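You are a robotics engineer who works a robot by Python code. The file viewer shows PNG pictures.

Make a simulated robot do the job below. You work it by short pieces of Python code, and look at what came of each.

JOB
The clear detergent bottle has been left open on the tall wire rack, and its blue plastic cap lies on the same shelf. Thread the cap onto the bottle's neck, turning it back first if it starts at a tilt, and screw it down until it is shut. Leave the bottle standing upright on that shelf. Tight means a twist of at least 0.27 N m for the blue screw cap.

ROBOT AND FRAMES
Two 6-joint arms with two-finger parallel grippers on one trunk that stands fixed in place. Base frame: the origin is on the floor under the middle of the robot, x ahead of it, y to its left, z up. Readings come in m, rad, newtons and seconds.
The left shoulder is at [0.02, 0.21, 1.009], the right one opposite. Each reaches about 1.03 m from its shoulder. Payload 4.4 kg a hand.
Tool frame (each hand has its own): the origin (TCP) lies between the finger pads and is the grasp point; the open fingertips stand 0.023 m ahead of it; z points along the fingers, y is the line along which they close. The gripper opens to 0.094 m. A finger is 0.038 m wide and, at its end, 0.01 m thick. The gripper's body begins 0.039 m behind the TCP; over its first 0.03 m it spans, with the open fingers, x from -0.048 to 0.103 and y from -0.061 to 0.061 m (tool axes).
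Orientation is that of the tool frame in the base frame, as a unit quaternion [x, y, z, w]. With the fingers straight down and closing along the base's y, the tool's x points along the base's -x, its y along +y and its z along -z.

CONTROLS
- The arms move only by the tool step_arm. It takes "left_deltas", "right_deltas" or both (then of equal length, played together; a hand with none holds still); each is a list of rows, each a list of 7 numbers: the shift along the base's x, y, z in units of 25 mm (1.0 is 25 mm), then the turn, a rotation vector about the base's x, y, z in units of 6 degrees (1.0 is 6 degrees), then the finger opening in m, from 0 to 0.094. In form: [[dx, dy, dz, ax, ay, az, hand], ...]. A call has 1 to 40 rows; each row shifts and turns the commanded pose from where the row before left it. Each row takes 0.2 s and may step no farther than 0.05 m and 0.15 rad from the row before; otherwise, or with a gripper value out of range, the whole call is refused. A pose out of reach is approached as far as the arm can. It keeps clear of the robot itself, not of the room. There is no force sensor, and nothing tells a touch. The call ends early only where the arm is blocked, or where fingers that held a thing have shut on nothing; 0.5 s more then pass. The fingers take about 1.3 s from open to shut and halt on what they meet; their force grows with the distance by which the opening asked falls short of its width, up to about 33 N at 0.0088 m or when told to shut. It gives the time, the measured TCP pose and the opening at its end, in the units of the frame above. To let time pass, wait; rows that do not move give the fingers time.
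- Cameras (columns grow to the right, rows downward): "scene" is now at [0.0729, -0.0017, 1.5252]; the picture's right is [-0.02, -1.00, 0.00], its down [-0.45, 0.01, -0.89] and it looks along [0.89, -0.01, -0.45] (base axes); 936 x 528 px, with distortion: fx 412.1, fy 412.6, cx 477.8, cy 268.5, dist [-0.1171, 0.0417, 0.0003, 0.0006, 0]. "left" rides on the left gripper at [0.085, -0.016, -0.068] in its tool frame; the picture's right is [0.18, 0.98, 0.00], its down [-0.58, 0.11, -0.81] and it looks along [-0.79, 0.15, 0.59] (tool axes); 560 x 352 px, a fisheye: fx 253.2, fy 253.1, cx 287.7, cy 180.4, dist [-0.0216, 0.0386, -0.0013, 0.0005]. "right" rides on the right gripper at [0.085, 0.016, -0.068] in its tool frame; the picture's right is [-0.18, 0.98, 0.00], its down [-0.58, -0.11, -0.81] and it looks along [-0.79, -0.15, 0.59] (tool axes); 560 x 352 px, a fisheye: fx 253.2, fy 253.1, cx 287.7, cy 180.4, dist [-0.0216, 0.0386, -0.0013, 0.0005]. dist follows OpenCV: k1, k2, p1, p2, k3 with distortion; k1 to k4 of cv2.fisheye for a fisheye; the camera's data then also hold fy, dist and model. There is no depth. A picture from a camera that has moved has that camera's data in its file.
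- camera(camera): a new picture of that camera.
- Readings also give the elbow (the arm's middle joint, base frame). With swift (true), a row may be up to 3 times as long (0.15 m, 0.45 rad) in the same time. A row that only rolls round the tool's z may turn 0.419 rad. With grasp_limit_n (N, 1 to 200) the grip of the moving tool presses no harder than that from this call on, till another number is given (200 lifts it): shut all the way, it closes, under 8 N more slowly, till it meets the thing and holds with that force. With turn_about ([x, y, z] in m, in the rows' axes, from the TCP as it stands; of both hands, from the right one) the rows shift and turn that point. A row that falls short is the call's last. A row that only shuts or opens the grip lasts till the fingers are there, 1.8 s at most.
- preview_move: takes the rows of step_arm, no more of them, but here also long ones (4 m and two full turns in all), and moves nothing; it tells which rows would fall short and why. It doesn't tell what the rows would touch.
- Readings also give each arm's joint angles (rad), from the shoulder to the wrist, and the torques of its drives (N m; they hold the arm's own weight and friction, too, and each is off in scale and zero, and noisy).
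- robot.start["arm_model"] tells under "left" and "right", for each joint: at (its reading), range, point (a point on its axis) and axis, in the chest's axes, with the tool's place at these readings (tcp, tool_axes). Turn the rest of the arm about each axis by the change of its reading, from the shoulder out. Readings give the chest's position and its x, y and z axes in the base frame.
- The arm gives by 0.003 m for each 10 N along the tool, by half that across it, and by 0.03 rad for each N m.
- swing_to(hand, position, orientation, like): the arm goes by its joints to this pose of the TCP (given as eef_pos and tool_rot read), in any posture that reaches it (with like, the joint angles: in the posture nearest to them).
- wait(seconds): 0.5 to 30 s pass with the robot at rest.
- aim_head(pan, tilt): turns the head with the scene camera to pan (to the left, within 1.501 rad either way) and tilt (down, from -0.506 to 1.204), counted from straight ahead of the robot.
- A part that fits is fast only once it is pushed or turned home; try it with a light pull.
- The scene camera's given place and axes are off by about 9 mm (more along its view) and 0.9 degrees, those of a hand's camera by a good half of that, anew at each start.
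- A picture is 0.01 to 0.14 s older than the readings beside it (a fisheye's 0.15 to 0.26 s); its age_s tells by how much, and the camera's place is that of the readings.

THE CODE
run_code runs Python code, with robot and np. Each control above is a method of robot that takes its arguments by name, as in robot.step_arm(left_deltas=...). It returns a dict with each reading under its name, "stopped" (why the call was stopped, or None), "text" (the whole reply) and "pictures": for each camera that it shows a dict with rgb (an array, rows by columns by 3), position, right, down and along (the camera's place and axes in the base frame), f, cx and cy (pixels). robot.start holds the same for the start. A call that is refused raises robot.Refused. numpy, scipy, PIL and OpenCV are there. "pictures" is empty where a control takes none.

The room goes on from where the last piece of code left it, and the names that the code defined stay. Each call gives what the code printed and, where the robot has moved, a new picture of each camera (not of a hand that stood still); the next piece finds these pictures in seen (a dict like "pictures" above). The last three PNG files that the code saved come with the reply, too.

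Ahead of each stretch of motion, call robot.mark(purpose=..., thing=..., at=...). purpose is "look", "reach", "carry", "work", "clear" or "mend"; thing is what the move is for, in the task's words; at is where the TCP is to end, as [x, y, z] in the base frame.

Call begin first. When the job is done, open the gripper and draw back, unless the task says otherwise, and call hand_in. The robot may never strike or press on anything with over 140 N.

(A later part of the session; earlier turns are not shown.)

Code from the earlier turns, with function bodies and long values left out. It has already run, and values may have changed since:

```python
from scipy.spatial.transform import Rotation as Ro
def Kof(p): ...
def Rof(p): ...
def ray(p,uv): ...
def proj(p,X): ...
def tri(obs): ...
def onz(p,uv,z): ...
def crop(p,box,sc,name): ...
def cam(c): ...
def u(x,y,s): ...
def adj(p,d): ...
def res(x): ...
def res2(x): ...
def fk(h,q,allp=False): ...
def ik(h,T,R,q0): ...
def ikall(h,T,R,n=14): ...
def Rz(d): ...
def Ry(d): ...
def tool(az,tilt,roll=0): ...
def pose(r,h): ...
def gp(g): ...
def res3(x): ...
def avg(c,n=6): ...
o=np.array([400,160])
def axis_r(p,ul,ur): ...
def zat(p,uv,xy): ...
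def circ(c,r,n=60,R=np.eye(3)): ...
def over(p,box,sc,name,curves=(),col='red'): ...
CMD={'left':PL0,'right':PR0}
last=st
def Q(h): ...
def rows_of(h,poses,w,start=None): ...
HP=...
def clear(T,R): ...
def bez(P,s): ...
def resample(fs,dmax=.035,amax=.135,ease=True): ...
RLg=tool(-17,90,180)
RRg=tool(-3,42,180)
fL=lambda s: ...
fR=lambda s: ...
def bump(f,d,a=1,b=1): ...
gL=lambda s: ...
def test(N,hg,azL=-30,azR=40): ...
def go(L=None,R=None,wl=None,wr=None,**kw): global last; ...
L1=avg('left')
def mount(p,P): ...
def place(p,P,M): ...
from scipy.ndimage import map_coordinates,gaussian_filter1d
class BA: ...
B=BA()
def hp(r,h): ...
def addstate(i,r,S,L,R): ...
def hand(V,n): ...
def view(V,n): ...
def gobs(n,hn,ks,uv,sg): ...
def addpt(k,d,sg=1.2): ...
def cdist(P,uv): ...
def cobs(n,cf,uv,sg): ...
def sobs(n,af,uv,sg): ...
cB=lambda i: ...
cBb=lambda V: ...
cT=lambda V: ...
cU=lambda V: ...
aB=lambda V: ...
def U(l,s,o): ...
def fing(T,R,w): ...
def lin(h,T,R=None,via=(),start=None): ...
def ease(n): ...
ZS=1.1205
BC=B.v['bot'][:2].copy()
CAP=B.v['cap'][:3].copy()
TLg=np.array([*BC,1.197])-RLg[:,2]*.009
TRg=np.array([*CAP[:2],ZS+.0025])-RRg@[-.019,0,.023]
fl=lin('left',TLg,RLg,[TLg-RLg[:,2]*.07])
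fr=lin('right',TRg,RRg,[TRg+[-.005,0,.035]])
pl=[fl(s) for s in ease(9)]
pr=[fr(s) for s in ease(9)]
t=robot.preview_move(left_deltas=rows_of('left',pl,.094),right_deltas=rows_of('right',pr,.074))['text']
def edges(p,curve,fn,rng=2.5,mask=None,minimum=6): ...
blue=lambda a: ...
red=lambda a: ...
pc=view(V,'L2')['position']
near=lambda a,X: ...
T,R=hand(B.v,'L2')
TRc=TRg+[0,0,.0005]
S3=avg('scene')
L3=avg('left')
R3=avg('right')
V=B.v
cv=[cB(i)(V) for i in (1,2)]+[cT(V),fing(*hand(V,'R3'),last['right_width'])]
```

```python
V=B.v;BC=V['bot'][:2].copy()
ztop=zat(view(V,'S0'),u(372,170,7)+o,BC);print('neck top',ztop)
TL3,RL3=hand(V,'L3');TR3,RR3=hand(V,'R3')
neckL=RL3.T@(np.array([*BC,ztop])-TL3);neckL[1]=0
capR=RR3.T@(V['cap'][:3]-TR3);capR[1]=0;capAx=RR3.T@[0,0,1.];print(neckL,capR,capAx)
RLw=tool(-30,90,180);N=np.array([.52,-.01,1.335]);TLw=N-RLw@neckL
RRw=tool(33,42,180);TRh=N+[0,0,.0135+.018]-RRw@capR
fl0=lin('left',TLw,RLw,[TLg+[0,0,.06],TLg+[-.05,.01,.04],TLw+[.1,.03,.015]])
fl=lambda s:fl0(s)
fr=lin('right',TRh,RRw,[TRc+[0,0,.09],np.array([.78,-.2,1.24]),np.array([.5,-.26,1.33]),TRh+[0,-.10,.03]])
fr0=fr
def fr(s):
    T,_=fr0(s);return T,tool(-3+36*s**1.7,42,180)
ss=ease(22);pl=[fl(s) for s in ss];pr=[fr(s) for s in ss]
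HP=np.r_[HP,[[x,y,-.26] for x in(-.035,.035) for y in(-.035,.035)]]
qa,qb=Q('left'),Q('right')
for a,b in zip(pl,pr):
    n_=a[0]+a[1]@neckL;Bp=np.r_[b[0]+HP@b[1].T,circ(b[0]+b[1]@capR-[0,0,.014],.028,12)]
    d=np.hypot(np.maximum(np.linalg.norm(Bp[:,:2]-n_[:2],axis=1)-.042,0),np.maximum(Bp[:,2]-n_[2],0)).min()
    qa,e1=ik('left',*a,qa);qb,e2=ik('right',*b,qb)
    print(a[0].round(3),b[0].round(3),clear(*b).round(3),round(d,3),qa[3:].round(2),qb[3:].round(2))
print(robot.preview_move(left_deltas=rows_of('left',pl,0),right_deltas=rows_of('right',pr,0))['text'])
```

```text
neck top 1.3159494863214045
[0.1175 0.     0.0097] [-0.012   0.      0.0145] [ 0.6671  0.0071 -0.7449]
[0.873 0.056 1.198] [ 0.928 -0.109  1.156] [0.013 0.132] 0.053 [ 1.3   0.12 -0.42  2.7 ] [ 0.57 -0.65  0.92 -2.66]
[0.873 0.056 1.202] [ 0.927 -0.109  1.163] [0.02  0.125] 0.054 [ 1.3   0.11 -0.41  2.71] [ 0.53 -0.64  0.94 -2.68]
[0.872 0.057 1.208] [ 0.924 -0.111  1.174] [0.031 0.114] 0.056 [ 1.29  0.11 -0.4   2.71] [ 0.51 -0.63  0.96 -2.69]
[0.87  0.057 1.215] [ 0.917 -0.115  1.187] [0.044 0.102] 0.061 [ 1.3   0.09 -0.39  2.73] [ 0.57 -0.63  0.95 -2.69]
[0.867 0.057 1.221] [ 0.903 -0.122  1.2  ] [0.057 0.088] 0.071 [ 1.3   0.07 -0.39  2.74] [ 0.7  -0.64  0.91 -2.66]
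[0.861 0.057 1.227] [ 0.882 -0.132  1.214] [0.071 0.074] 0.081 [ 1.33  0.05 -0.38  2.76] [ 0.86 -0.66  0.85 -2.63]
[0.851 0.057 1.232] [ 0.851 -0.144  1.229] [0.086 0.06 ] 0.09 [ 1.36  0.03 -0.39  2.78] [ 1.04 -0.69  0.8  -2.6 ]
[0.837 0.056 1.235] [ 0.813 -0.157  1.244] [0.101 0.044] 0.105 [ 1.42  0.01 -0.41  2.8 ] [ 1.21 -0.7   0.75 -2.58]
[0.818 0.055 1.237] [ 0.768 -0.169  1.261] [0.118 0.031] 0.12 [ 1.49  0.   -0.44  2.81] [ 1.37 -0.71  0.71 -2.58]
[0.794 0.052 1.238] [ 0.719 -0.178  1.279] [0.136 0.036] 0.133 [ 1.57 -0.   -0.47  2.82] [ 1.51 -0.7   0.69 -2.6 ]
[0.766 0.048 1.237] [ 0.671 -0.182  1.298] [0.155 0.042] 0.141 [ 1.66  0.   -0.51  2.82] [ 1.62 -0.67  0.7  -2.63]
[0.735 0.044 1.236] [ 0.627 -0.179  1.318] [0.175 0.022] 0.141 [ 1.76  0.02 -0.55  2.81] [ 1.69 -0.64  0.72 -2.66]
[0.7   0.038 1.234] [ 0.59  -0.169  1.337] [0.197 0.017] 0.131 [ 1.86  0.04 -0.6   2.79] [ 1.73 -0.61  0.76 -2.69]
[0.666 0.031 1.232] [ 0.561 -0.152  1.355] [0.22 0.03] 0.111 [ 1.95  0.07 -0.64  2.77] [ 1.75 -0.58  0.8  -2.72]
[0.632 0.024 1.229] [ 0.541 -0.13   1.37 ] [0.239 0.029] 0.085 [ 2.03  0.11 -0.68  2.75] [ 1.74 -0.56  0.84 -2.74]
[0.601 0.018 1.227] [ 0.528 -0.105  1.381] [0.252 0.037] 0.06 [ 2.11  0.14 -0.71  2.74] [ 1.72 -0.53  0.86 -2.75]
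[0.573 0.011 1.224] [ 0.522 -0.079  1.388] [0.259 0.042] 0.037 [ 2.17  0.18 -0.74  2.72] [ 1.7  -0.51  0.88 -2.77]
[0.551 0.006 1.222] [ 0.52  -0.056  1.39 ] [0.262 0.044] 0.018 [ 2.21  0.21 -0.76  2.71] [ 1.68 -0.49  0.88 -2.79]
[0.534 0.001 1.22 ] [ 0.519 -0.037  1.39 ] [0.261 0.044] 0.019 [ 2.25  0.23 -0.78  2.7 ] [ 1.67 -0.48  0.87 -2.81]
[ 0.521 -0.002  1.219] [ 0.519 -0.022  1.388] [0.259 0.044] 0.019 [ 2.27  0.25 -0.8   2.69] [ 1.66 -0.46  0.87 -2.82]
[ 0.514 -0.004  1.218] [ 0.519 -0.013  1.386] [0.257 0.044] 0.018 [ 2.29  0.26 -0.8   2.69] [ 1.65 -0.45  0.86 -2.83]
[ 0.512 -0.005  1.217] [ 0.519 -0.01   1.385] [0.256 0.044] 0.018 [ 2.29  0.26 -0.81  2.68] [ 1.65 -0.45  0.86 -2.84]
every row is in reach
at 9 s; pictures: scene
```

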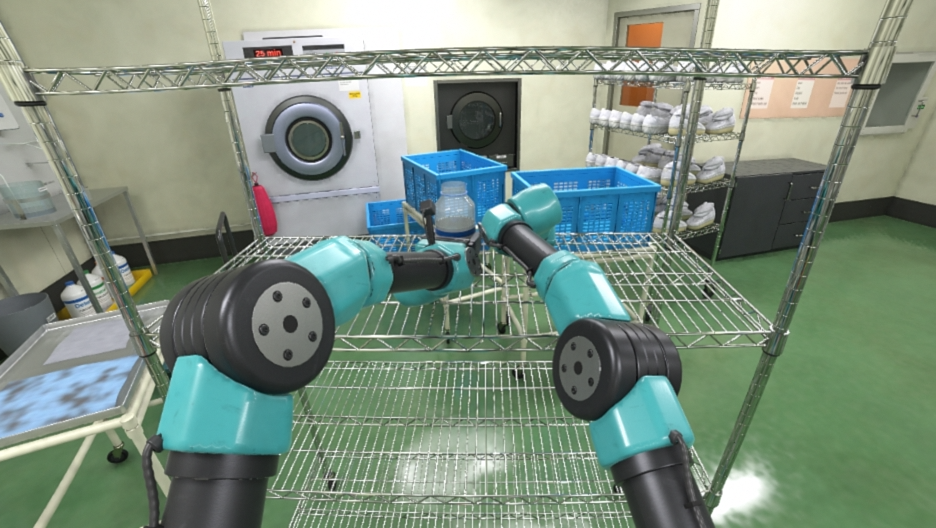

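```python
N=np.array([.51,-.01,1.30]);TLw=N-RLw@neckL;TRh=N+[0,0,.0135+.018]-RRw@capR
fl=lin('left',TLw,RLw,[TLg+[0,0,.06],TLg+[-.06,.01,.03],TLw+[.08,.03,.055]])
fr0=lin('right',TRh,RRw,[TRc+[0,0,.08],np.array([.76,-.2,1.18]),np.array([.48,-.28,1.25]),TRh+[0,-.12,.045]])
pl=[fl(s) for s in ss];pr=[fr(s) for s in ss]
qa,qb=Q('left'),Q('right');mins=[]
for a,b in zip(pl,pr):
    n_=a[0]+a[1]@neckL;Bp=np.r_[b[0]+HP@b[1].T,circ(b[0]+b[1]@capR-[0,0,.014],.028,12)]
    d=np.hypot(np.maximum(np.linalg.norm(Bp[:,:2]-n_[:2],axis=1)-.042,0),np.maximum(Bp[:,2]-n_[2],0)).min()
    db=np.hypot(max(.64-n_[0]-.042,0),max(n_[2]-.195-ZS,0))
    qa,e1=ik('left',*a,qa);qb,e2=ik('right',*b,qb);mins.append([clear(*b)[1],d])
    print(a[0].round(3),round(db,3),b[0].round(3),clear(*b).round(3),round(d,3),qa[3:].round(2),qb[3:].round(2))
print(max(np.linalg.norm(r_[:3]) for r_ in rows_of('right',pr,0)))
print(robot.preview_move(left_deltas=rows_of('left',pl,0),right_deltas=rows_of('right',pr,0))['text'])
```

```text
[0.873 0.056 1.198] 0.0 [ 0.928 -0.109  1.156] [0.013 0.133] 0.053 [ 1.3   0.12 -0.42  2.7 ] [ 0.57 -0.65  0.91 -2.66]
[0.873 0.056 1.202] 0.004 [ 0.927 -0.109  1.162] [0.019 0.126] 0.054 [ 1.3   0.11 -0.42  2.71] [ 0.54 -0.64  0.93 -2.67]
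[0.872 0.057 1.208] 0.01 [ 0.924 -0.111  1.17 ] [0.028 0.118] 0.056 [ 1.3   0.11 -0.4   2.71] [ 0.55 -0.64  0.94 -2.68]
[0.87  0.057 1.214] 0.016 [ 0.916 -0.115  1.18 ] [0.037 0.109] 0.062 [ 1.3   0.09 -0.39  2.73] [ 0.64 -0.65  0.91 -2.66]
[0.866 0.057 1.22 ] 0.022 [ 0.901 -0.122  1.188] [0.045 0.1  ] 0.072 [ 1.31  0.07 -0.39  2.74] [ 0.78 -0.67  0.86 -2.62]
[0.859 0.057 1.226] 0.028 [ 0.877 -0.132  1.196] [0.053 0.093] 0.081 [ 1.34  0.05 -0.39  2.76] [ 0.96 -0.71  0.79 -2.57]
[0.848 0.057 1.23 ] 0.032 [ 0.845 -0.146  1.203] [0.06  0.085] 0.092 [ 1.38  0.03 -0.4   2.78] [ 1.16 -0.74  0.72 -2.53]
[0.832 0.056 1.233] 0.035 [ 0.804 -0.16   1.211] [0.068 0.078] 0.109 [ 1.44  0.02 -0.43  2.8 ] [ 1.35 -0.78  0.65 -2.49]
[0.811 0.055 1.234] 0.036 [ 0.756 -0.174  1.22 ] [0.077 0.072] 0.126 [ 1.52  0.01 -0.46  2.81] [ 1.52 -0.81  0.6  -2.47]
[0.785 0.052 1.234] 0.036 [ 0.706 -0.185  1.232] [0.09 0.08] 0.141 [ 1.61  0.   -0.5   2.81] [ 1.67 -0.81  0.57 -2.48]
[0.754 0.048 1.232] 0.034 [ 0.657 -0.191  1.248] [0.106 0.091] 0.15 [ 1.71  0.01 -0.54  2.81] [ 1.79 -0.78  0.56 -2.52]
[0.72  0.044 1.23 ] 0.032 [ 0.612 -0.19   1.267] [0.125 0.072] 0.151 [ 1.81  0.03 -0.59  2.8 ] [ 1.86 -0.73  0.59 -2.57]
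[0.684 0.038 1.227] 0.029 [ 0.575 -0.181  1.288] [0.152 0.061] 0.14 [ 1.91  0.05 -0.63  2.78] [ 1.9  -0.68  0.63 -2.63]
[0.648 0.031 1.223] 0.025 [ 0.547 -0.165  1.309] [0.18  0.066] 0.119 [ 2.01  0.08 -0.68  2.77] [ 1.91 -0.63  0.68 -2.67]
[0.614 0.024 1.218] 0.02 [ 0.527 -0.143  1.328] [0.204 0.068] 0.088 [ 2.09  0.12 -0.73  2.75] [ 1.89 -0.59  0.73 -2.7 ]
[0.583 0.018 1.212] 0.015 [ 0.516 -0.117  1.343] [0.221 0.064] 0.054 [ 2.17  0.15 -0.77  2.74] [ 1.86 -0.57  0.76 -2.72]
[0.557 0.011 1.206] 0.034 [ 0.511 -0.089  1.353] [0.231 0.062] 0.031 [ 2.23  0.18 -0.81  2.73] [ 1.83 -0.54  0.79 -2.73]
[0.536 0.006 1.199] 0.054 [ 0.509 -0.063  1.357] [0.235 0.061] 0.008 [ 2.28  0.2  -0.85  2.72] [ 1.81 -0.52  0.79 -2.75]
[0.52  0.001 1.193] 0.07 [ 0.509 -0.041  1.357] [0.234 0.061] 0.014 [ 2.32  0.21 -0.88  2.72] [ 1.79 -0.51  0.79 -2.76]
[ 0.51  -0.002  1.187] 0.08 [ 0.509 -0.025  1.354] [0.231 0.062] 0.017 [ 2.35  0.22 -0.9   2.73] [ 1.78 -0.5   0.78 -2.77]
[ 0.504 -0.004  1.184] 0.086 [ 0.509 -0.014  1.352] [0.228 0.063] 0.017 [ 2.36  0.23 -0.92  2.73] [ 1.78 -0.49  0.77 -2.78]
[ 0.502 -0.005  1.182] 0.088 [ 0.509 -0.01   1.35 ] [0.227 0.064] 0.018 [ 2.37  0.23 -0.93  2.73] [ 1.78 -0.49  0.76 -2.78]
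2.1128326869127507
every row is in reach
at 9 s; pictures: scene
```

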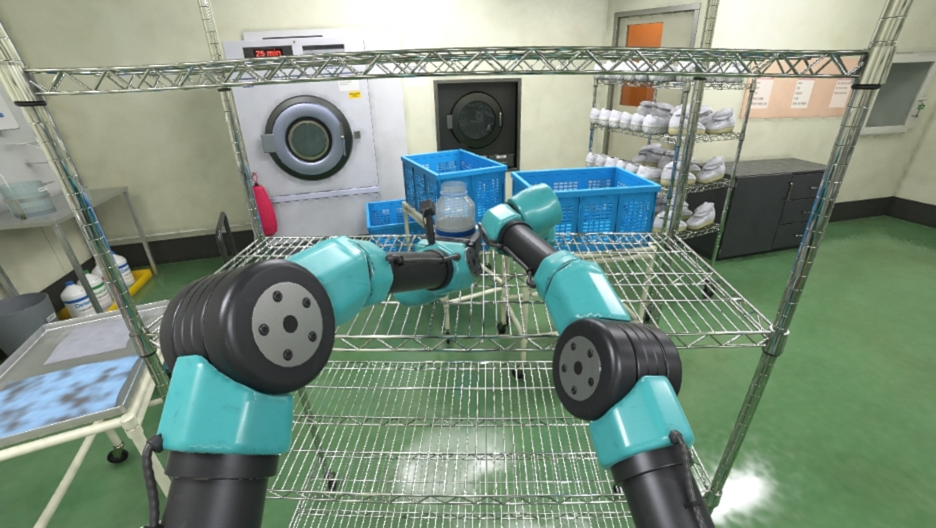

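```python
fw=np.array([np.cos(np.radians(33)),np.sin(np.radians(33)),0])
TRs=TRh-.045*fw+[0,0,.005]
fr0=lin('right',TRs,RRw,[TRc+[0,0,.08],np.array([.76,-.2,1.18]),np.array([.47,-.27,1.25]),TRs+[-.01,-.11,.035]])
pl=[fl(s) for s in ease(26)];pl+=[pl[-1]]*2;pr=[fr(s) for s in ease(28)]
mins=[];qb=Q('right')
for a,b in zip(pl,pr):
    n_=a[0]+a[1]@neckL;Bp=np.r_[b[0]+HP@b[1].T,circ(b[0]+b[1]@capR-[0,0,.014],.028,12)]
    d=np.hypot(np.maximum(np.linalg.norm(Bp[:,:2]-n_[:2],axis=1)-.042,0),np.maximum(Bp[:,2]-n_[2],0)).min()
    dc=np.linalg.norm(Bp-(a[0]+a[1]@[.097,-.016,-.08]),axis=1).min()-.022
    qb,e2=ik('right',*b,qb);mins.append([clear(*b)[1],d,dc,qb[6]])
mins=np.min(mins,0);print(mins,max(np.linalg.norm(r_[:3]) for r_ in rows_of('right',pr,0)))
t=robot.preview_move(left_deltas=rows_of('left',pl,0),right_deltas=rows_of('right',pr,0))['text'];print(t)
if t.startswith('every') and mins[0]>.04 and mins[1]>.015 and mins[2]>.015:
    robot.mark(purpose='carry',thing='blue cap to the neck of the detergent bottle, held clear of the top shelf',at=[float(x) for x in TRh-[0,0,.022]])
    go(pl,pr,0,0)
    S4=avg('scene');L4=avg('left');R4=avg('right');addstate(4,last,S4,L4,R4);V=B.v
    def capcv(V,i):
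        T,R=hand(V,'R%d'%i);A=R@RR3.T
        return [circ(T+R@capR-A[:,2]*h,.0273,60,A) for h in(0,.0135)]
    def botcv(V,i):
        T,R=hand(V,'L%d'%i);A=R@RL3.T
        return [circ(T+R@neckL-A[:,2]*h,r_,60,A) for h,r_ in((0,.0235),(ztop-V['lab'][2],.0418),(ztop-V['lab'][1],.0418))]
    cv=capcv(V,4)+botcv(V,4)
    over(view(V,'L4'),(60,0,560,300),3,'a.png',cv);over(view(V,'R4'),(150,20,430,260),5,'b.png',cv);over(view(V,'S4'),(400,170,600,370),7,'c.png',cv)
```

```text
[ 0.0718  0.0225  0.0343 -2.7614] 1.7649294097092965
every row is in reach
t 15.3 stopped None
left [ 0.5006 -0.0053  1.1837] err mm [-1.  -0.1  1.2] deg [0.18 0.04 0.34] w 0.0827 
   q [-0.688, 0.286, 0.0, 2.367, 0.243, -0.92, 2.717] tau [-6.07, -14.88, -0.23, -11.96, -2.1, -1.97, -0.02]
right [ 0.4703 -0.0346  1.3547] err mm [-1.3  0.3 -0.5] deg [-0.07  0.24 -0.29] w 0.0531 
   q [-0.792, 0.047, 0.0, 1.866, -0.499, 0.791, -2.754] tau [-5.5, -5.72, 0.69, -11.05, -1.51, -0.69, -0.03]
at 15 s; pictures: scene, right, left, a.png, b.png, c.png
```

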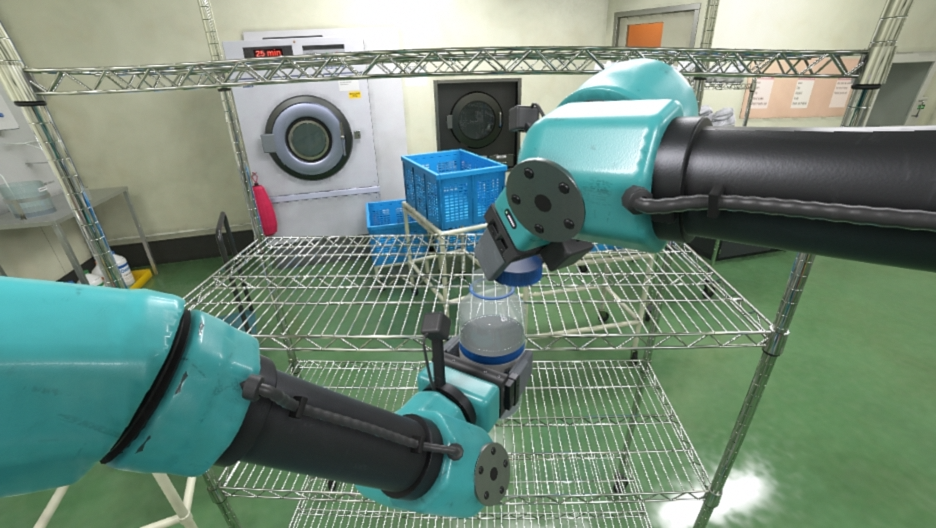

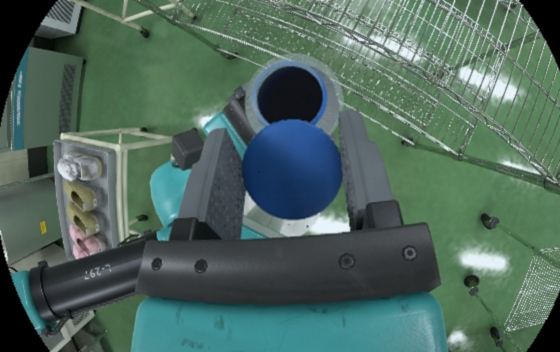

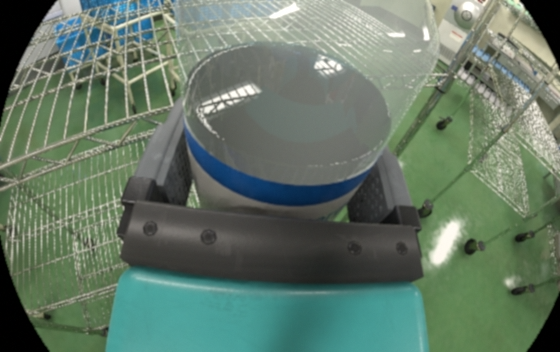

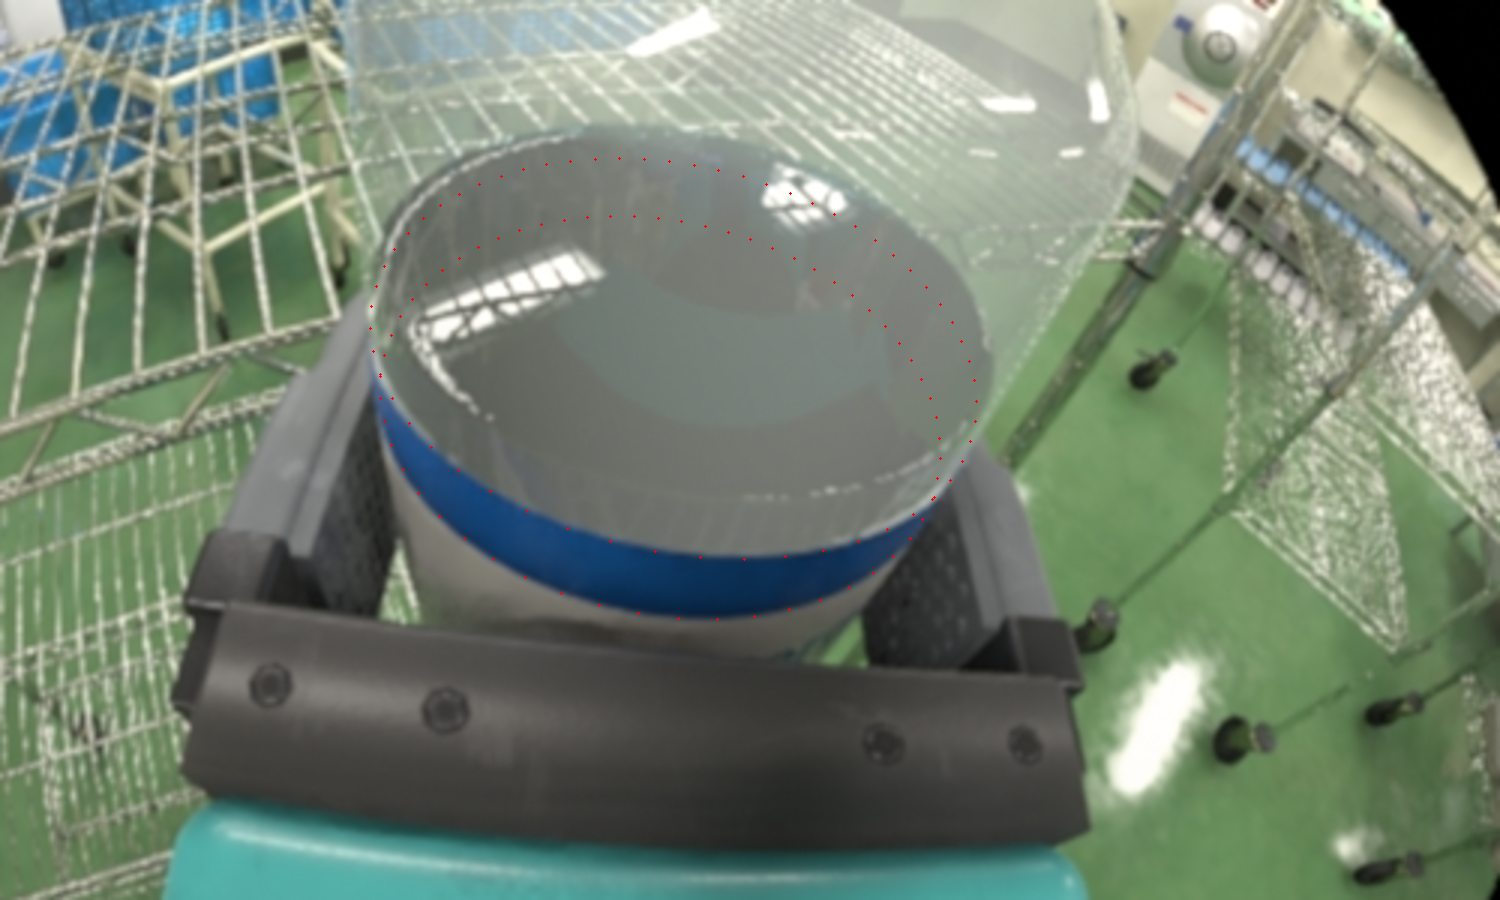

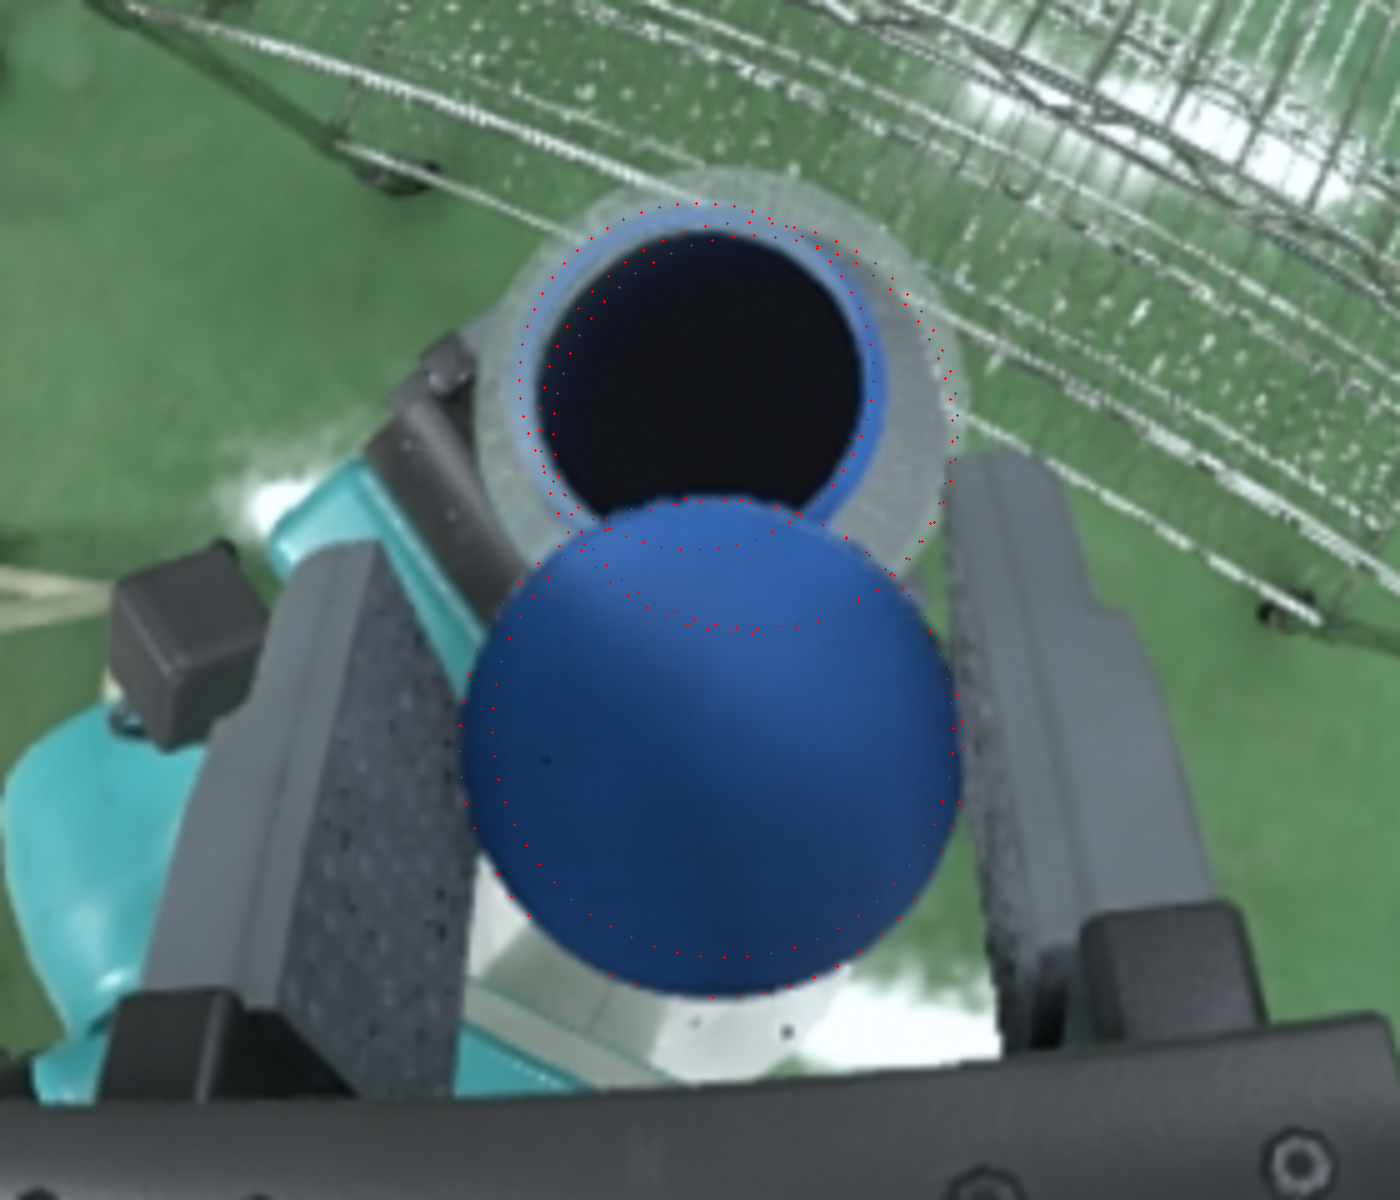

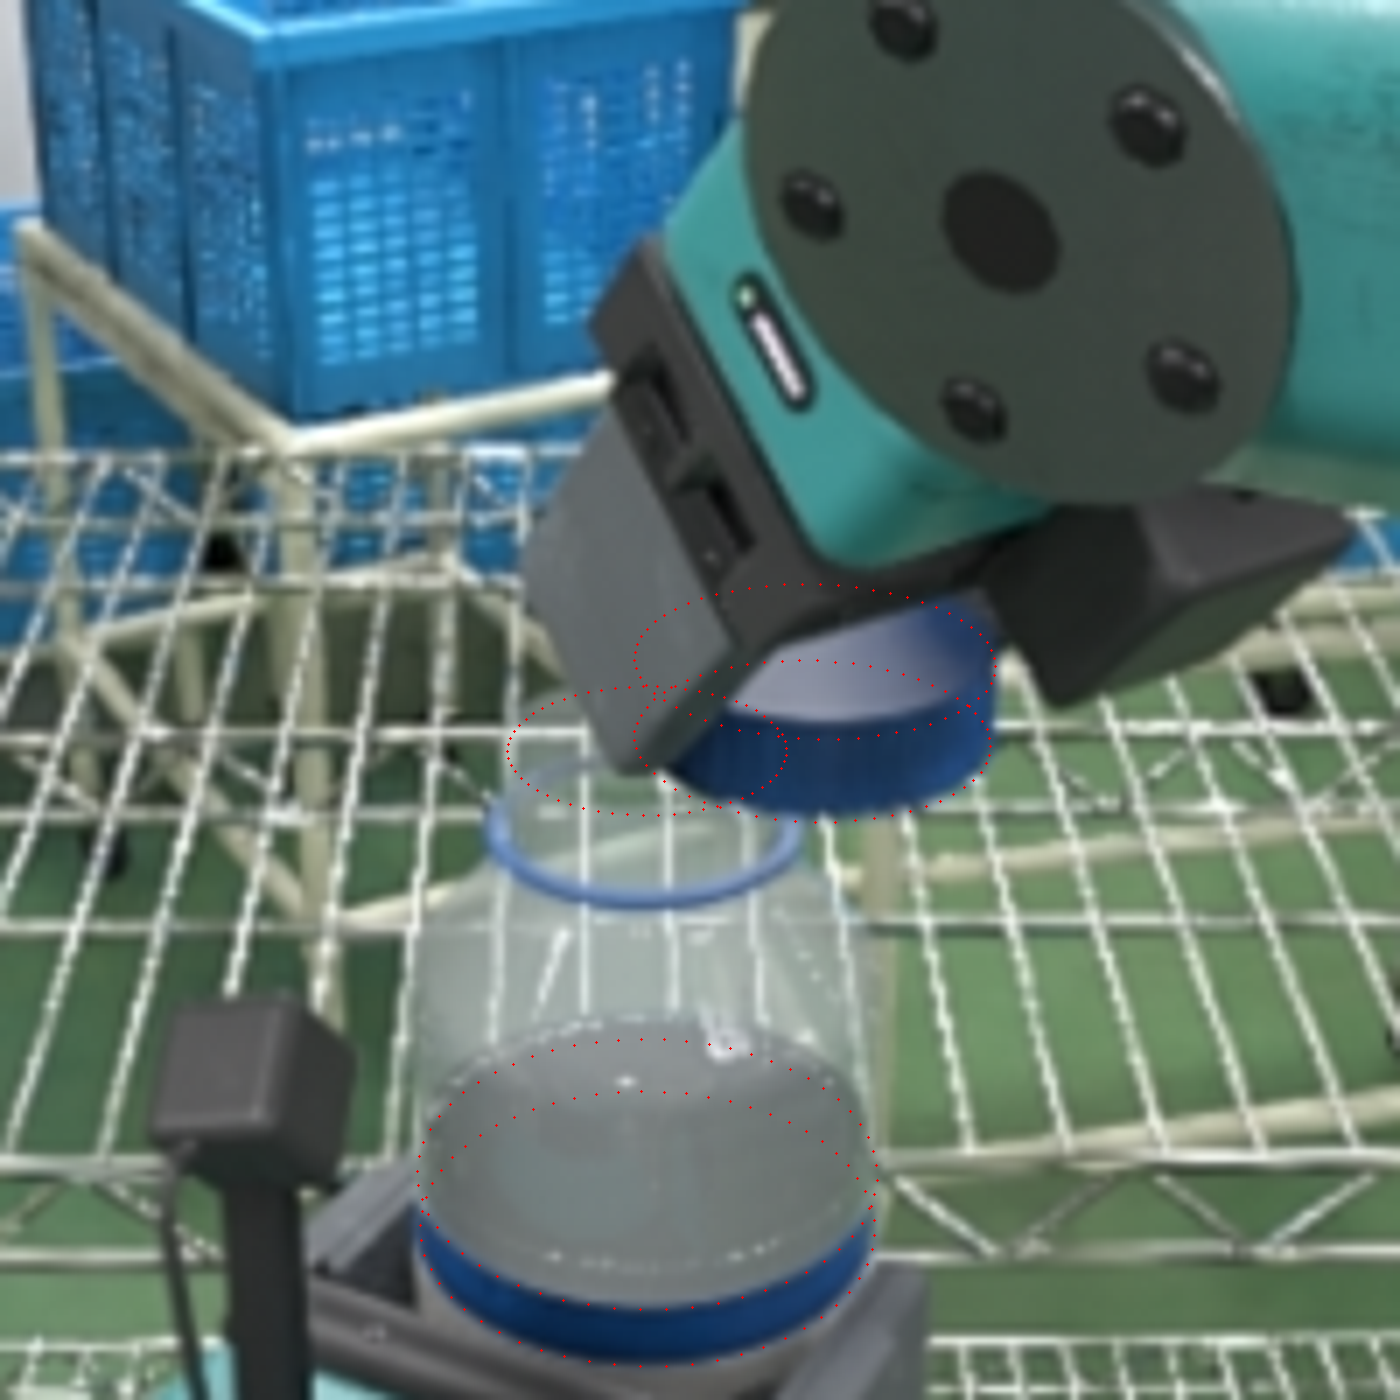

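```python
V=B.v
crop(S4,(460,245,555,310),16,'a.png');crop(R4,(240,45,350,135),14,'b.png');crop(L1,(350,80,405,128),24,'c.png')
```

```text
at 15 s; pictures: a.png, b.png, c.png
```

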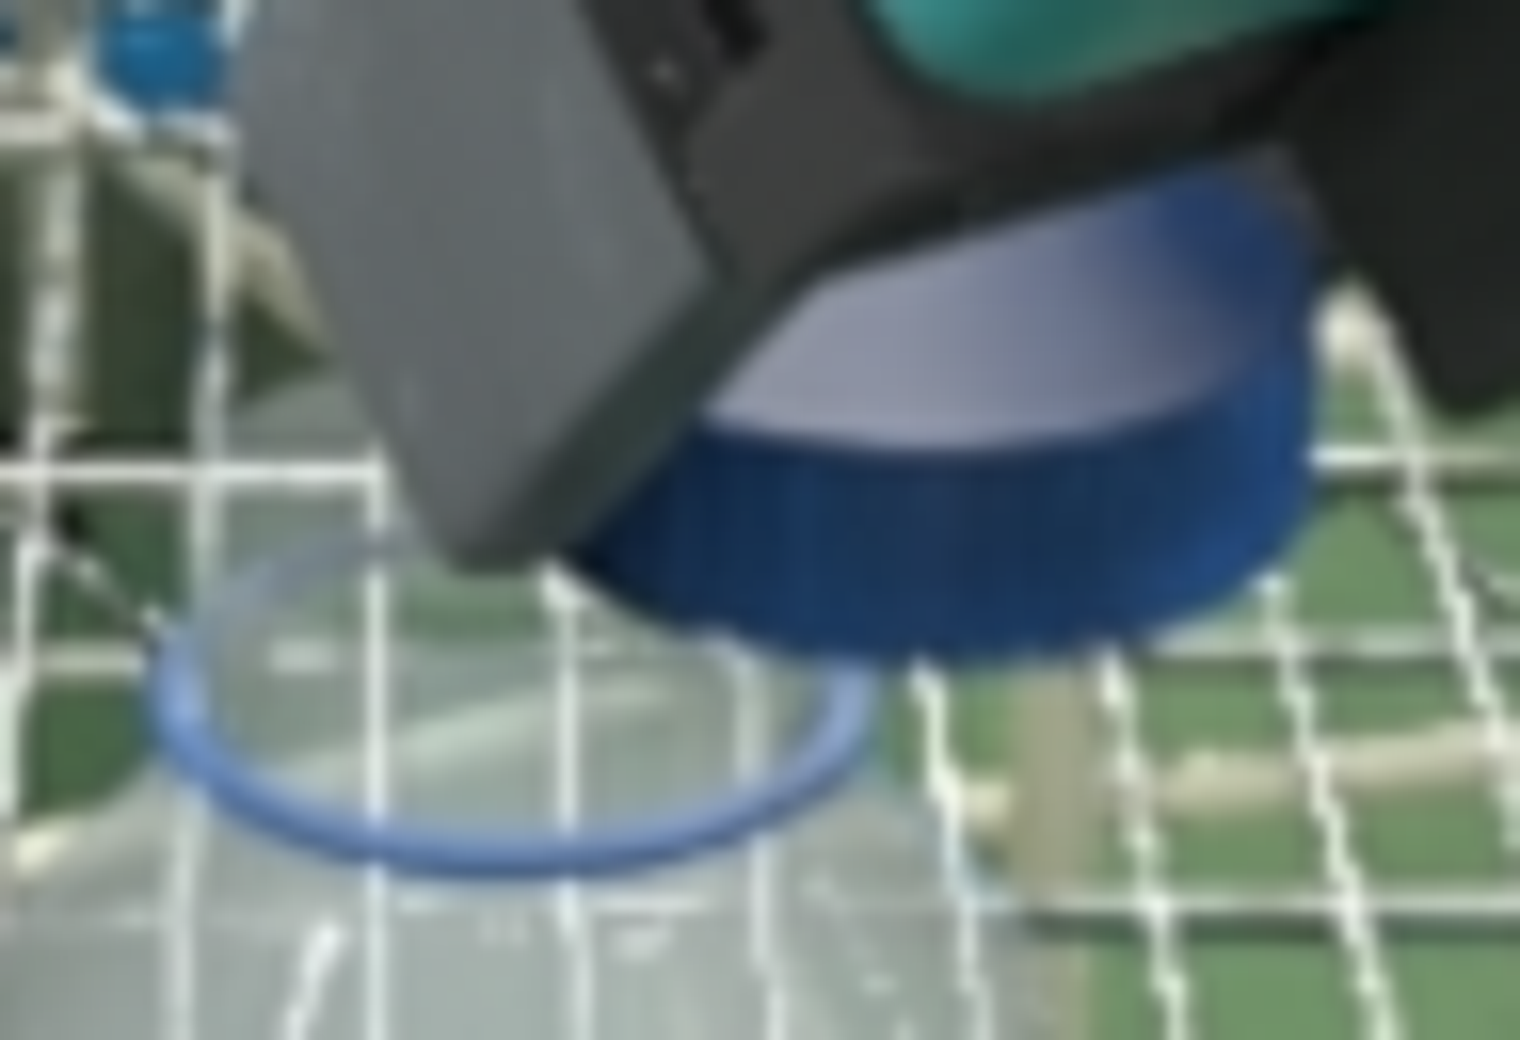

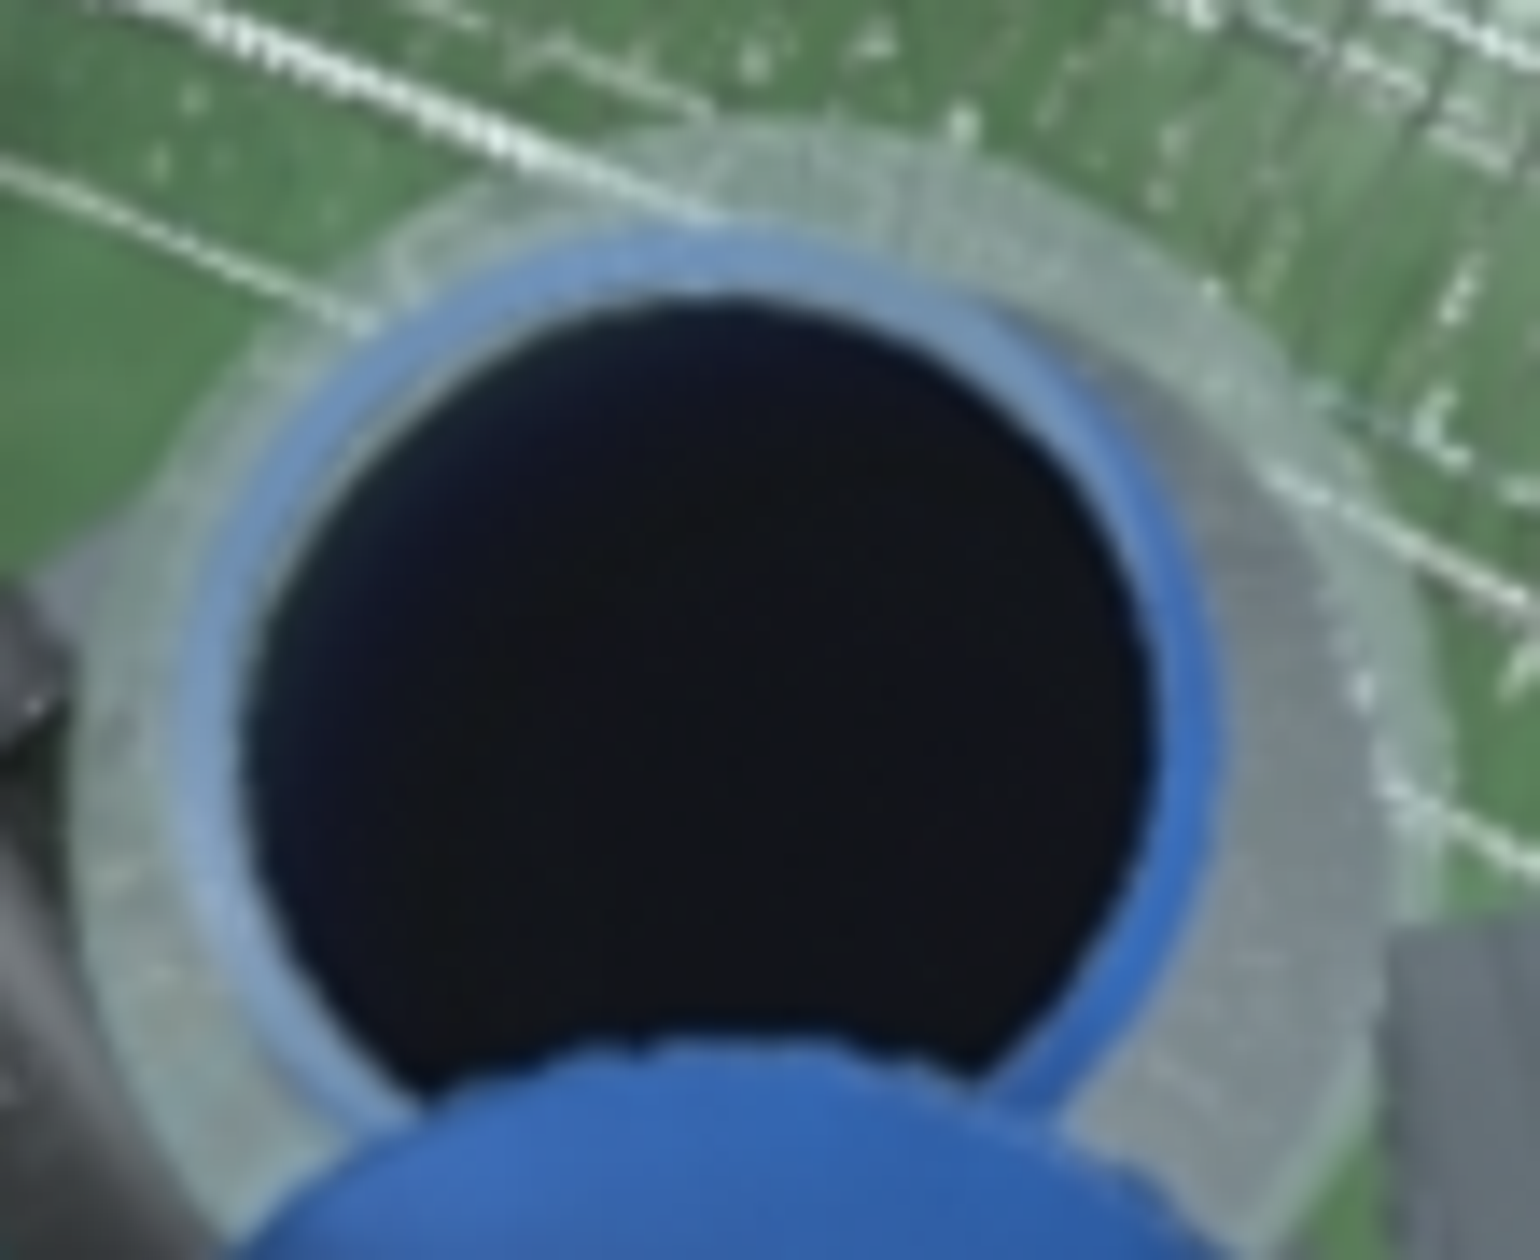

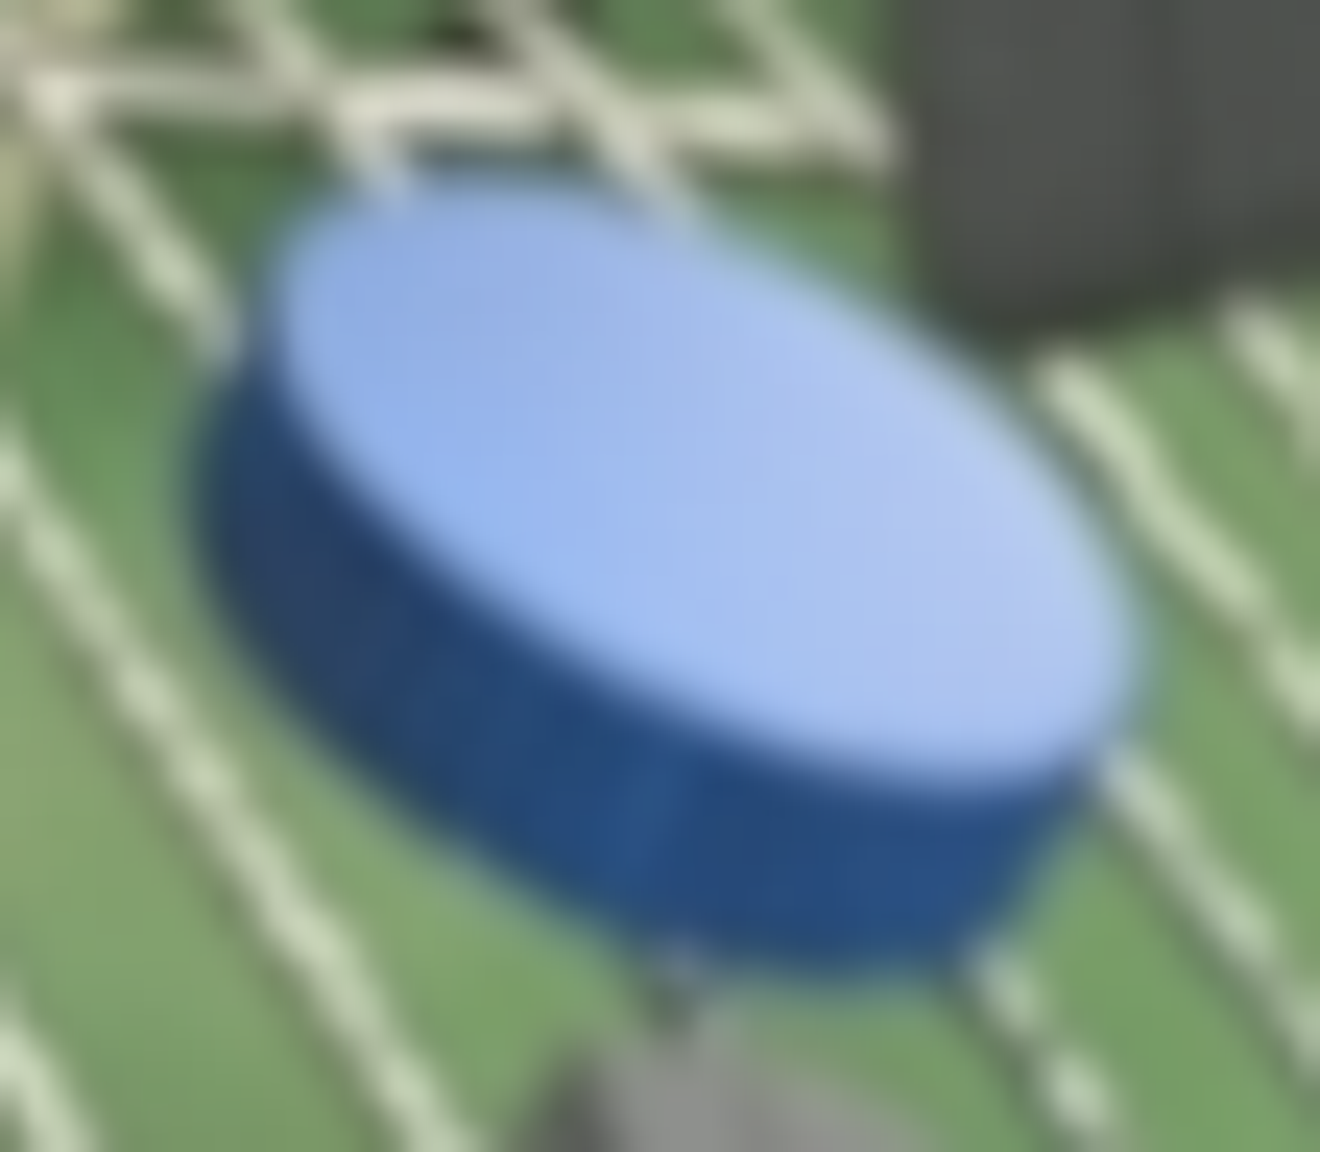

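```python
oS4=[460,245];oR4=[240,45]
T4,R4r=hand(B.v,'R4');TL4,RL4=hand(B.v,'L4')
B.add('c4',np.r_[T4+R4r@capR,0,0],[.003]*3+[.1,.1]);B.add('cs',[.0263,.0273,.015],[.001,.0002,.002])
def capc(k,which):
    def f(V):
        A=Ro.from_rotvec([*V[k][3:],0]).as_matrix();r1,r2,h=V['cs']
        return circ(V[k][:3]-A[:,2]*[0,.001,h][which],[r1,r2,r2][which],90,A)
    return f
B.obs['S4cT']=cobs('S4',capc('c4',0),U([(700,415),(800,441),(900,453),(1000,451),(1100,435),(1200,393)],16,oS4),.25)
B.obs['S4cU']=cobs('S4',capc('c4',2),U([(570,562),(650,612),(780,655),(900,668),(1040,662),(1140,643),(1230,607),(1295,545),(1313,490)],16,oS4),.35)
B.obs['S4cM']=cobs('S4',capc('c4',1),U([(1250,185),(1305,255),(1317,320)],16,oS4),.6)
B.obs['R4c']=cobs('R4',capc('c4',1),edges(view(B.v,'R4'),capc('c4',1)(B.v),blue),.9)
n4=TL4+RL4@neckL
B.add('ring',np.r_[n4-[0,0,.016],.026]);B.add('nk',[n4[2],.0235])
rg=lambda dz:(lambda V:circ(V['ring'][:3]+[0,0,dz],V['ring'][3],90))
B.obs['S4r']=cobs('S4',rg(-.0015),U([(148,700),(200,783),(300,846),(420,877),(520,883),(640,869),(780,822),(850,765),(877,700)],16,oS4),.35)
B.obs['R4r']=cobs('R4',rg(0),edges(view(B.v,'R4'),rg(0)(B.v),blue,mask=lambda a,X:a[1]<118,minimum=4),.9)
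ob=['S4cT','S4cU','S4cM','R4c','S4r','R4r']
B.solve(free=['c4','cs','ring'],obs=ob)
for k in('c4','cs','ring'): print(k,B.v[k],B.sd[k])
print('pred cap',T4+R4r@capR,R4r@capAx,'neck',n4,(RL4@RL3.T)[:,2])
print('cap tilt deg',np.degrees(B.v['c4'][3:]))
V=B.v
cv=[capc('c4',i)(V) for i in(0,2)]+[rg(-.0015)(V),circ([*V['ring'][:2],n4[2]],.0235)]
over(view(V,'S4'),(460,245,555,310),16,'a.png',cv)
```

```text
cost 42.48265181896273 {'S4cT': 0.7, 'S4cU': 1.4, 'S4cM': 1.5, 'R4c': 0.6, 'S4r': 1.9, 'R4r': 0.7}
c4 [ 0.4709 -0.0348  1.338   0.0051 -0.0067] [0.0001 0.0001 0.0006 0.0102 0.0191]
cs [0.025  0.0271 0.0145] [0.0009 0.0001 0.0006]
ring [ 0.5096 -0.0102  1.2859  0.0258] [0.0002 0.0001 0.0002 0.0001]
pred cap [ 0.4708 -0.0347  1.3361] [ 0.0058 -0.0063  1.    ] neck [ 0.5089 -0.0105  1.3013] [ 0.0012 -0.0018  1.    ]
cap tilt deg [ 0.2946 -0.3853]
at 15 s; pictures: a.png
```

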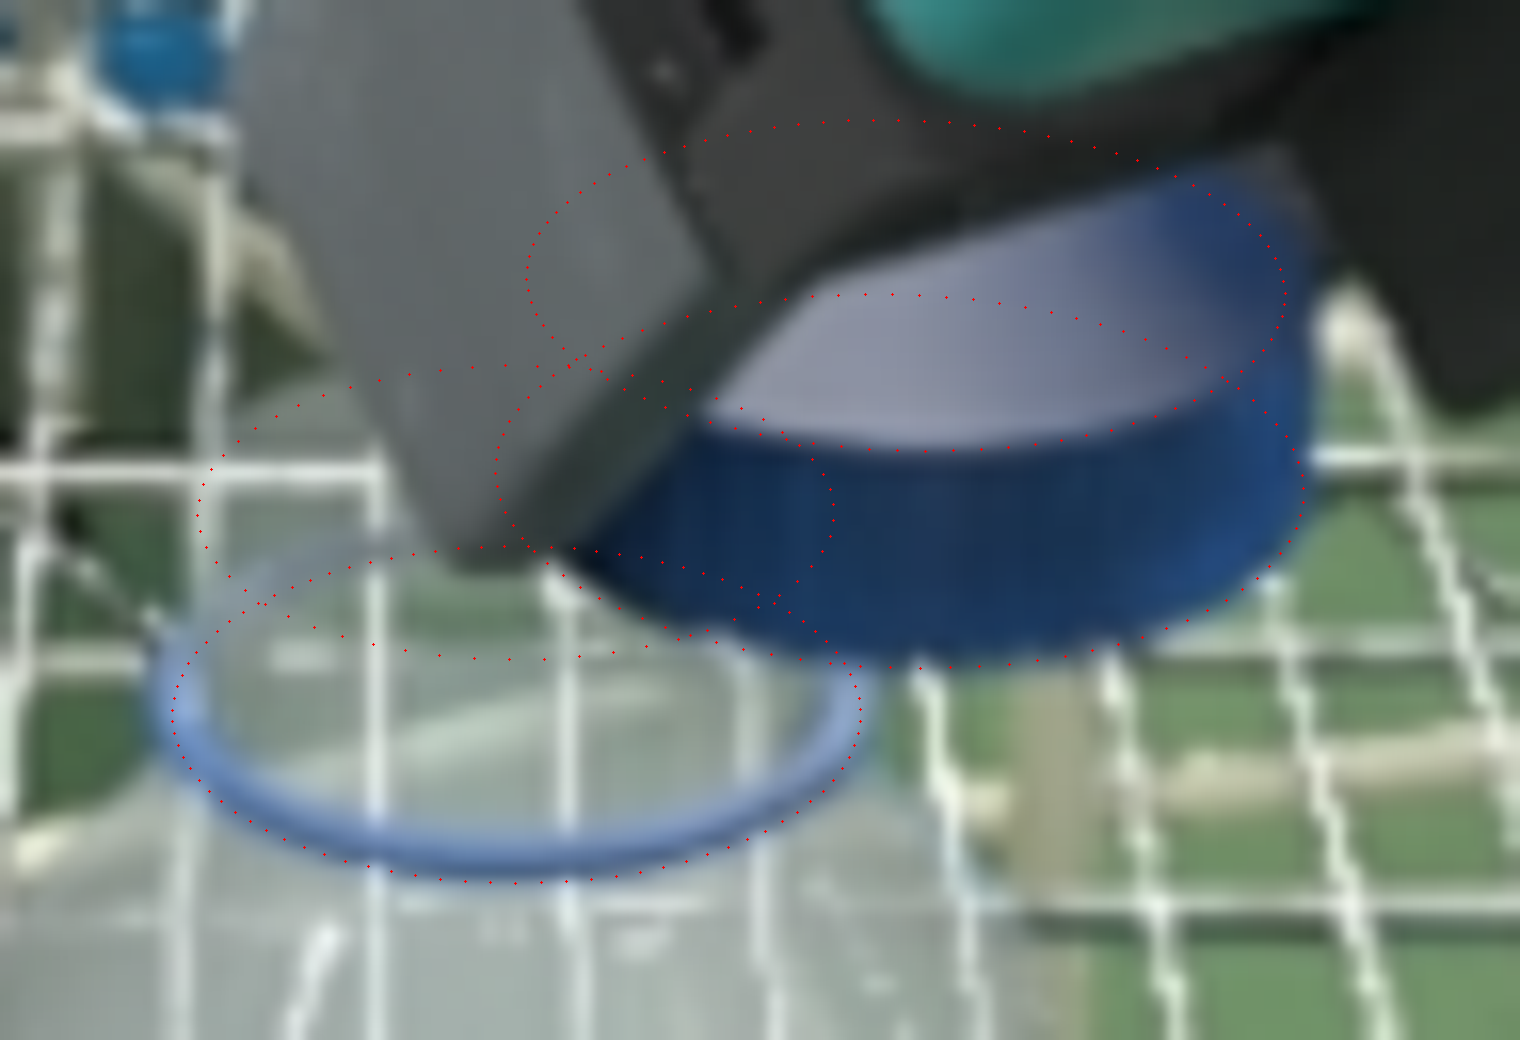

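```python
capR=R4r.T@(B.v['c4'][:3]-T4);NK=np.array([.5095,-.0103,1.301]);HC=.0145
Tg=CMD['right'][0]+(NK+[0,0,HC+.004]-B.v['c4'][:3])
f=lin('right',Tg,None,[Tg+[0,0,.016]])
go(None,[f(s) for s in ease(6)],None,0)
def snap(i):
    addstate(i,last,avg('scene'),avg('left',2),avg('right'));return B.v
def fitcap(i,show=True):
    V=B.v;T,R=hand(V,'R%d'%i);k='c%d'%i;B.add(k,np.r_[T+R@capR,0,0],[.003]*3+[.1,.1])
    B.obs['a']=cobs('R%d'%i,capc(k,1),edges(view(V,'R%d'%i),capc(k,1)(V),blue,rng=4),.9)
    print('pred',B.v[k],'resid R',np.abs(B.obs['a'](V)).mean())
    return k
V=snap(5);k=fitcap(5)
cv=[capc(k,i)(V) for i in(0,2)]+[rg(-.0015)(V)]
over(view(V,'S5'),(445,240,540,310),16,'a.png',cv);over(view(V,'R5'),(210,95,380,245),8,'b.png',cv+[circ(NK-[0,0,.048],.0415)])
```

```text
t 16.7 stopped None
left [ 0.5006 -0.0053  1.1837] err mm [-1.  -0.1  1.2] deg [0.18 0.04 0.34] w 0.0827 
   q [-0.688, 0.286, 0.0, 2.367, 0.243, -0.92, 2.717] tau [-6.03, -15.18, -0.08, -12.07, -2.13, -2.0, -0.01]
right [ 0.5098 -0.0104  1.3365] err mm [-0.4  0.1 -0.2] deg [-0.06 -0.29 -0.21] w 0.0531 
   q [-0.757, 0.143, 0.0, 1.82, -0.515, 0.728, -2.758] tau [-6.33, -8.88, 0.46, -11.16, -1.43, -0.67, -0.07]
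pred [ 0.5107 -0.0106  1.3199  0.      0.    ] resid R 0.3935824964904659
at 17 s; pictures: scene, right, a.png, b.png
```

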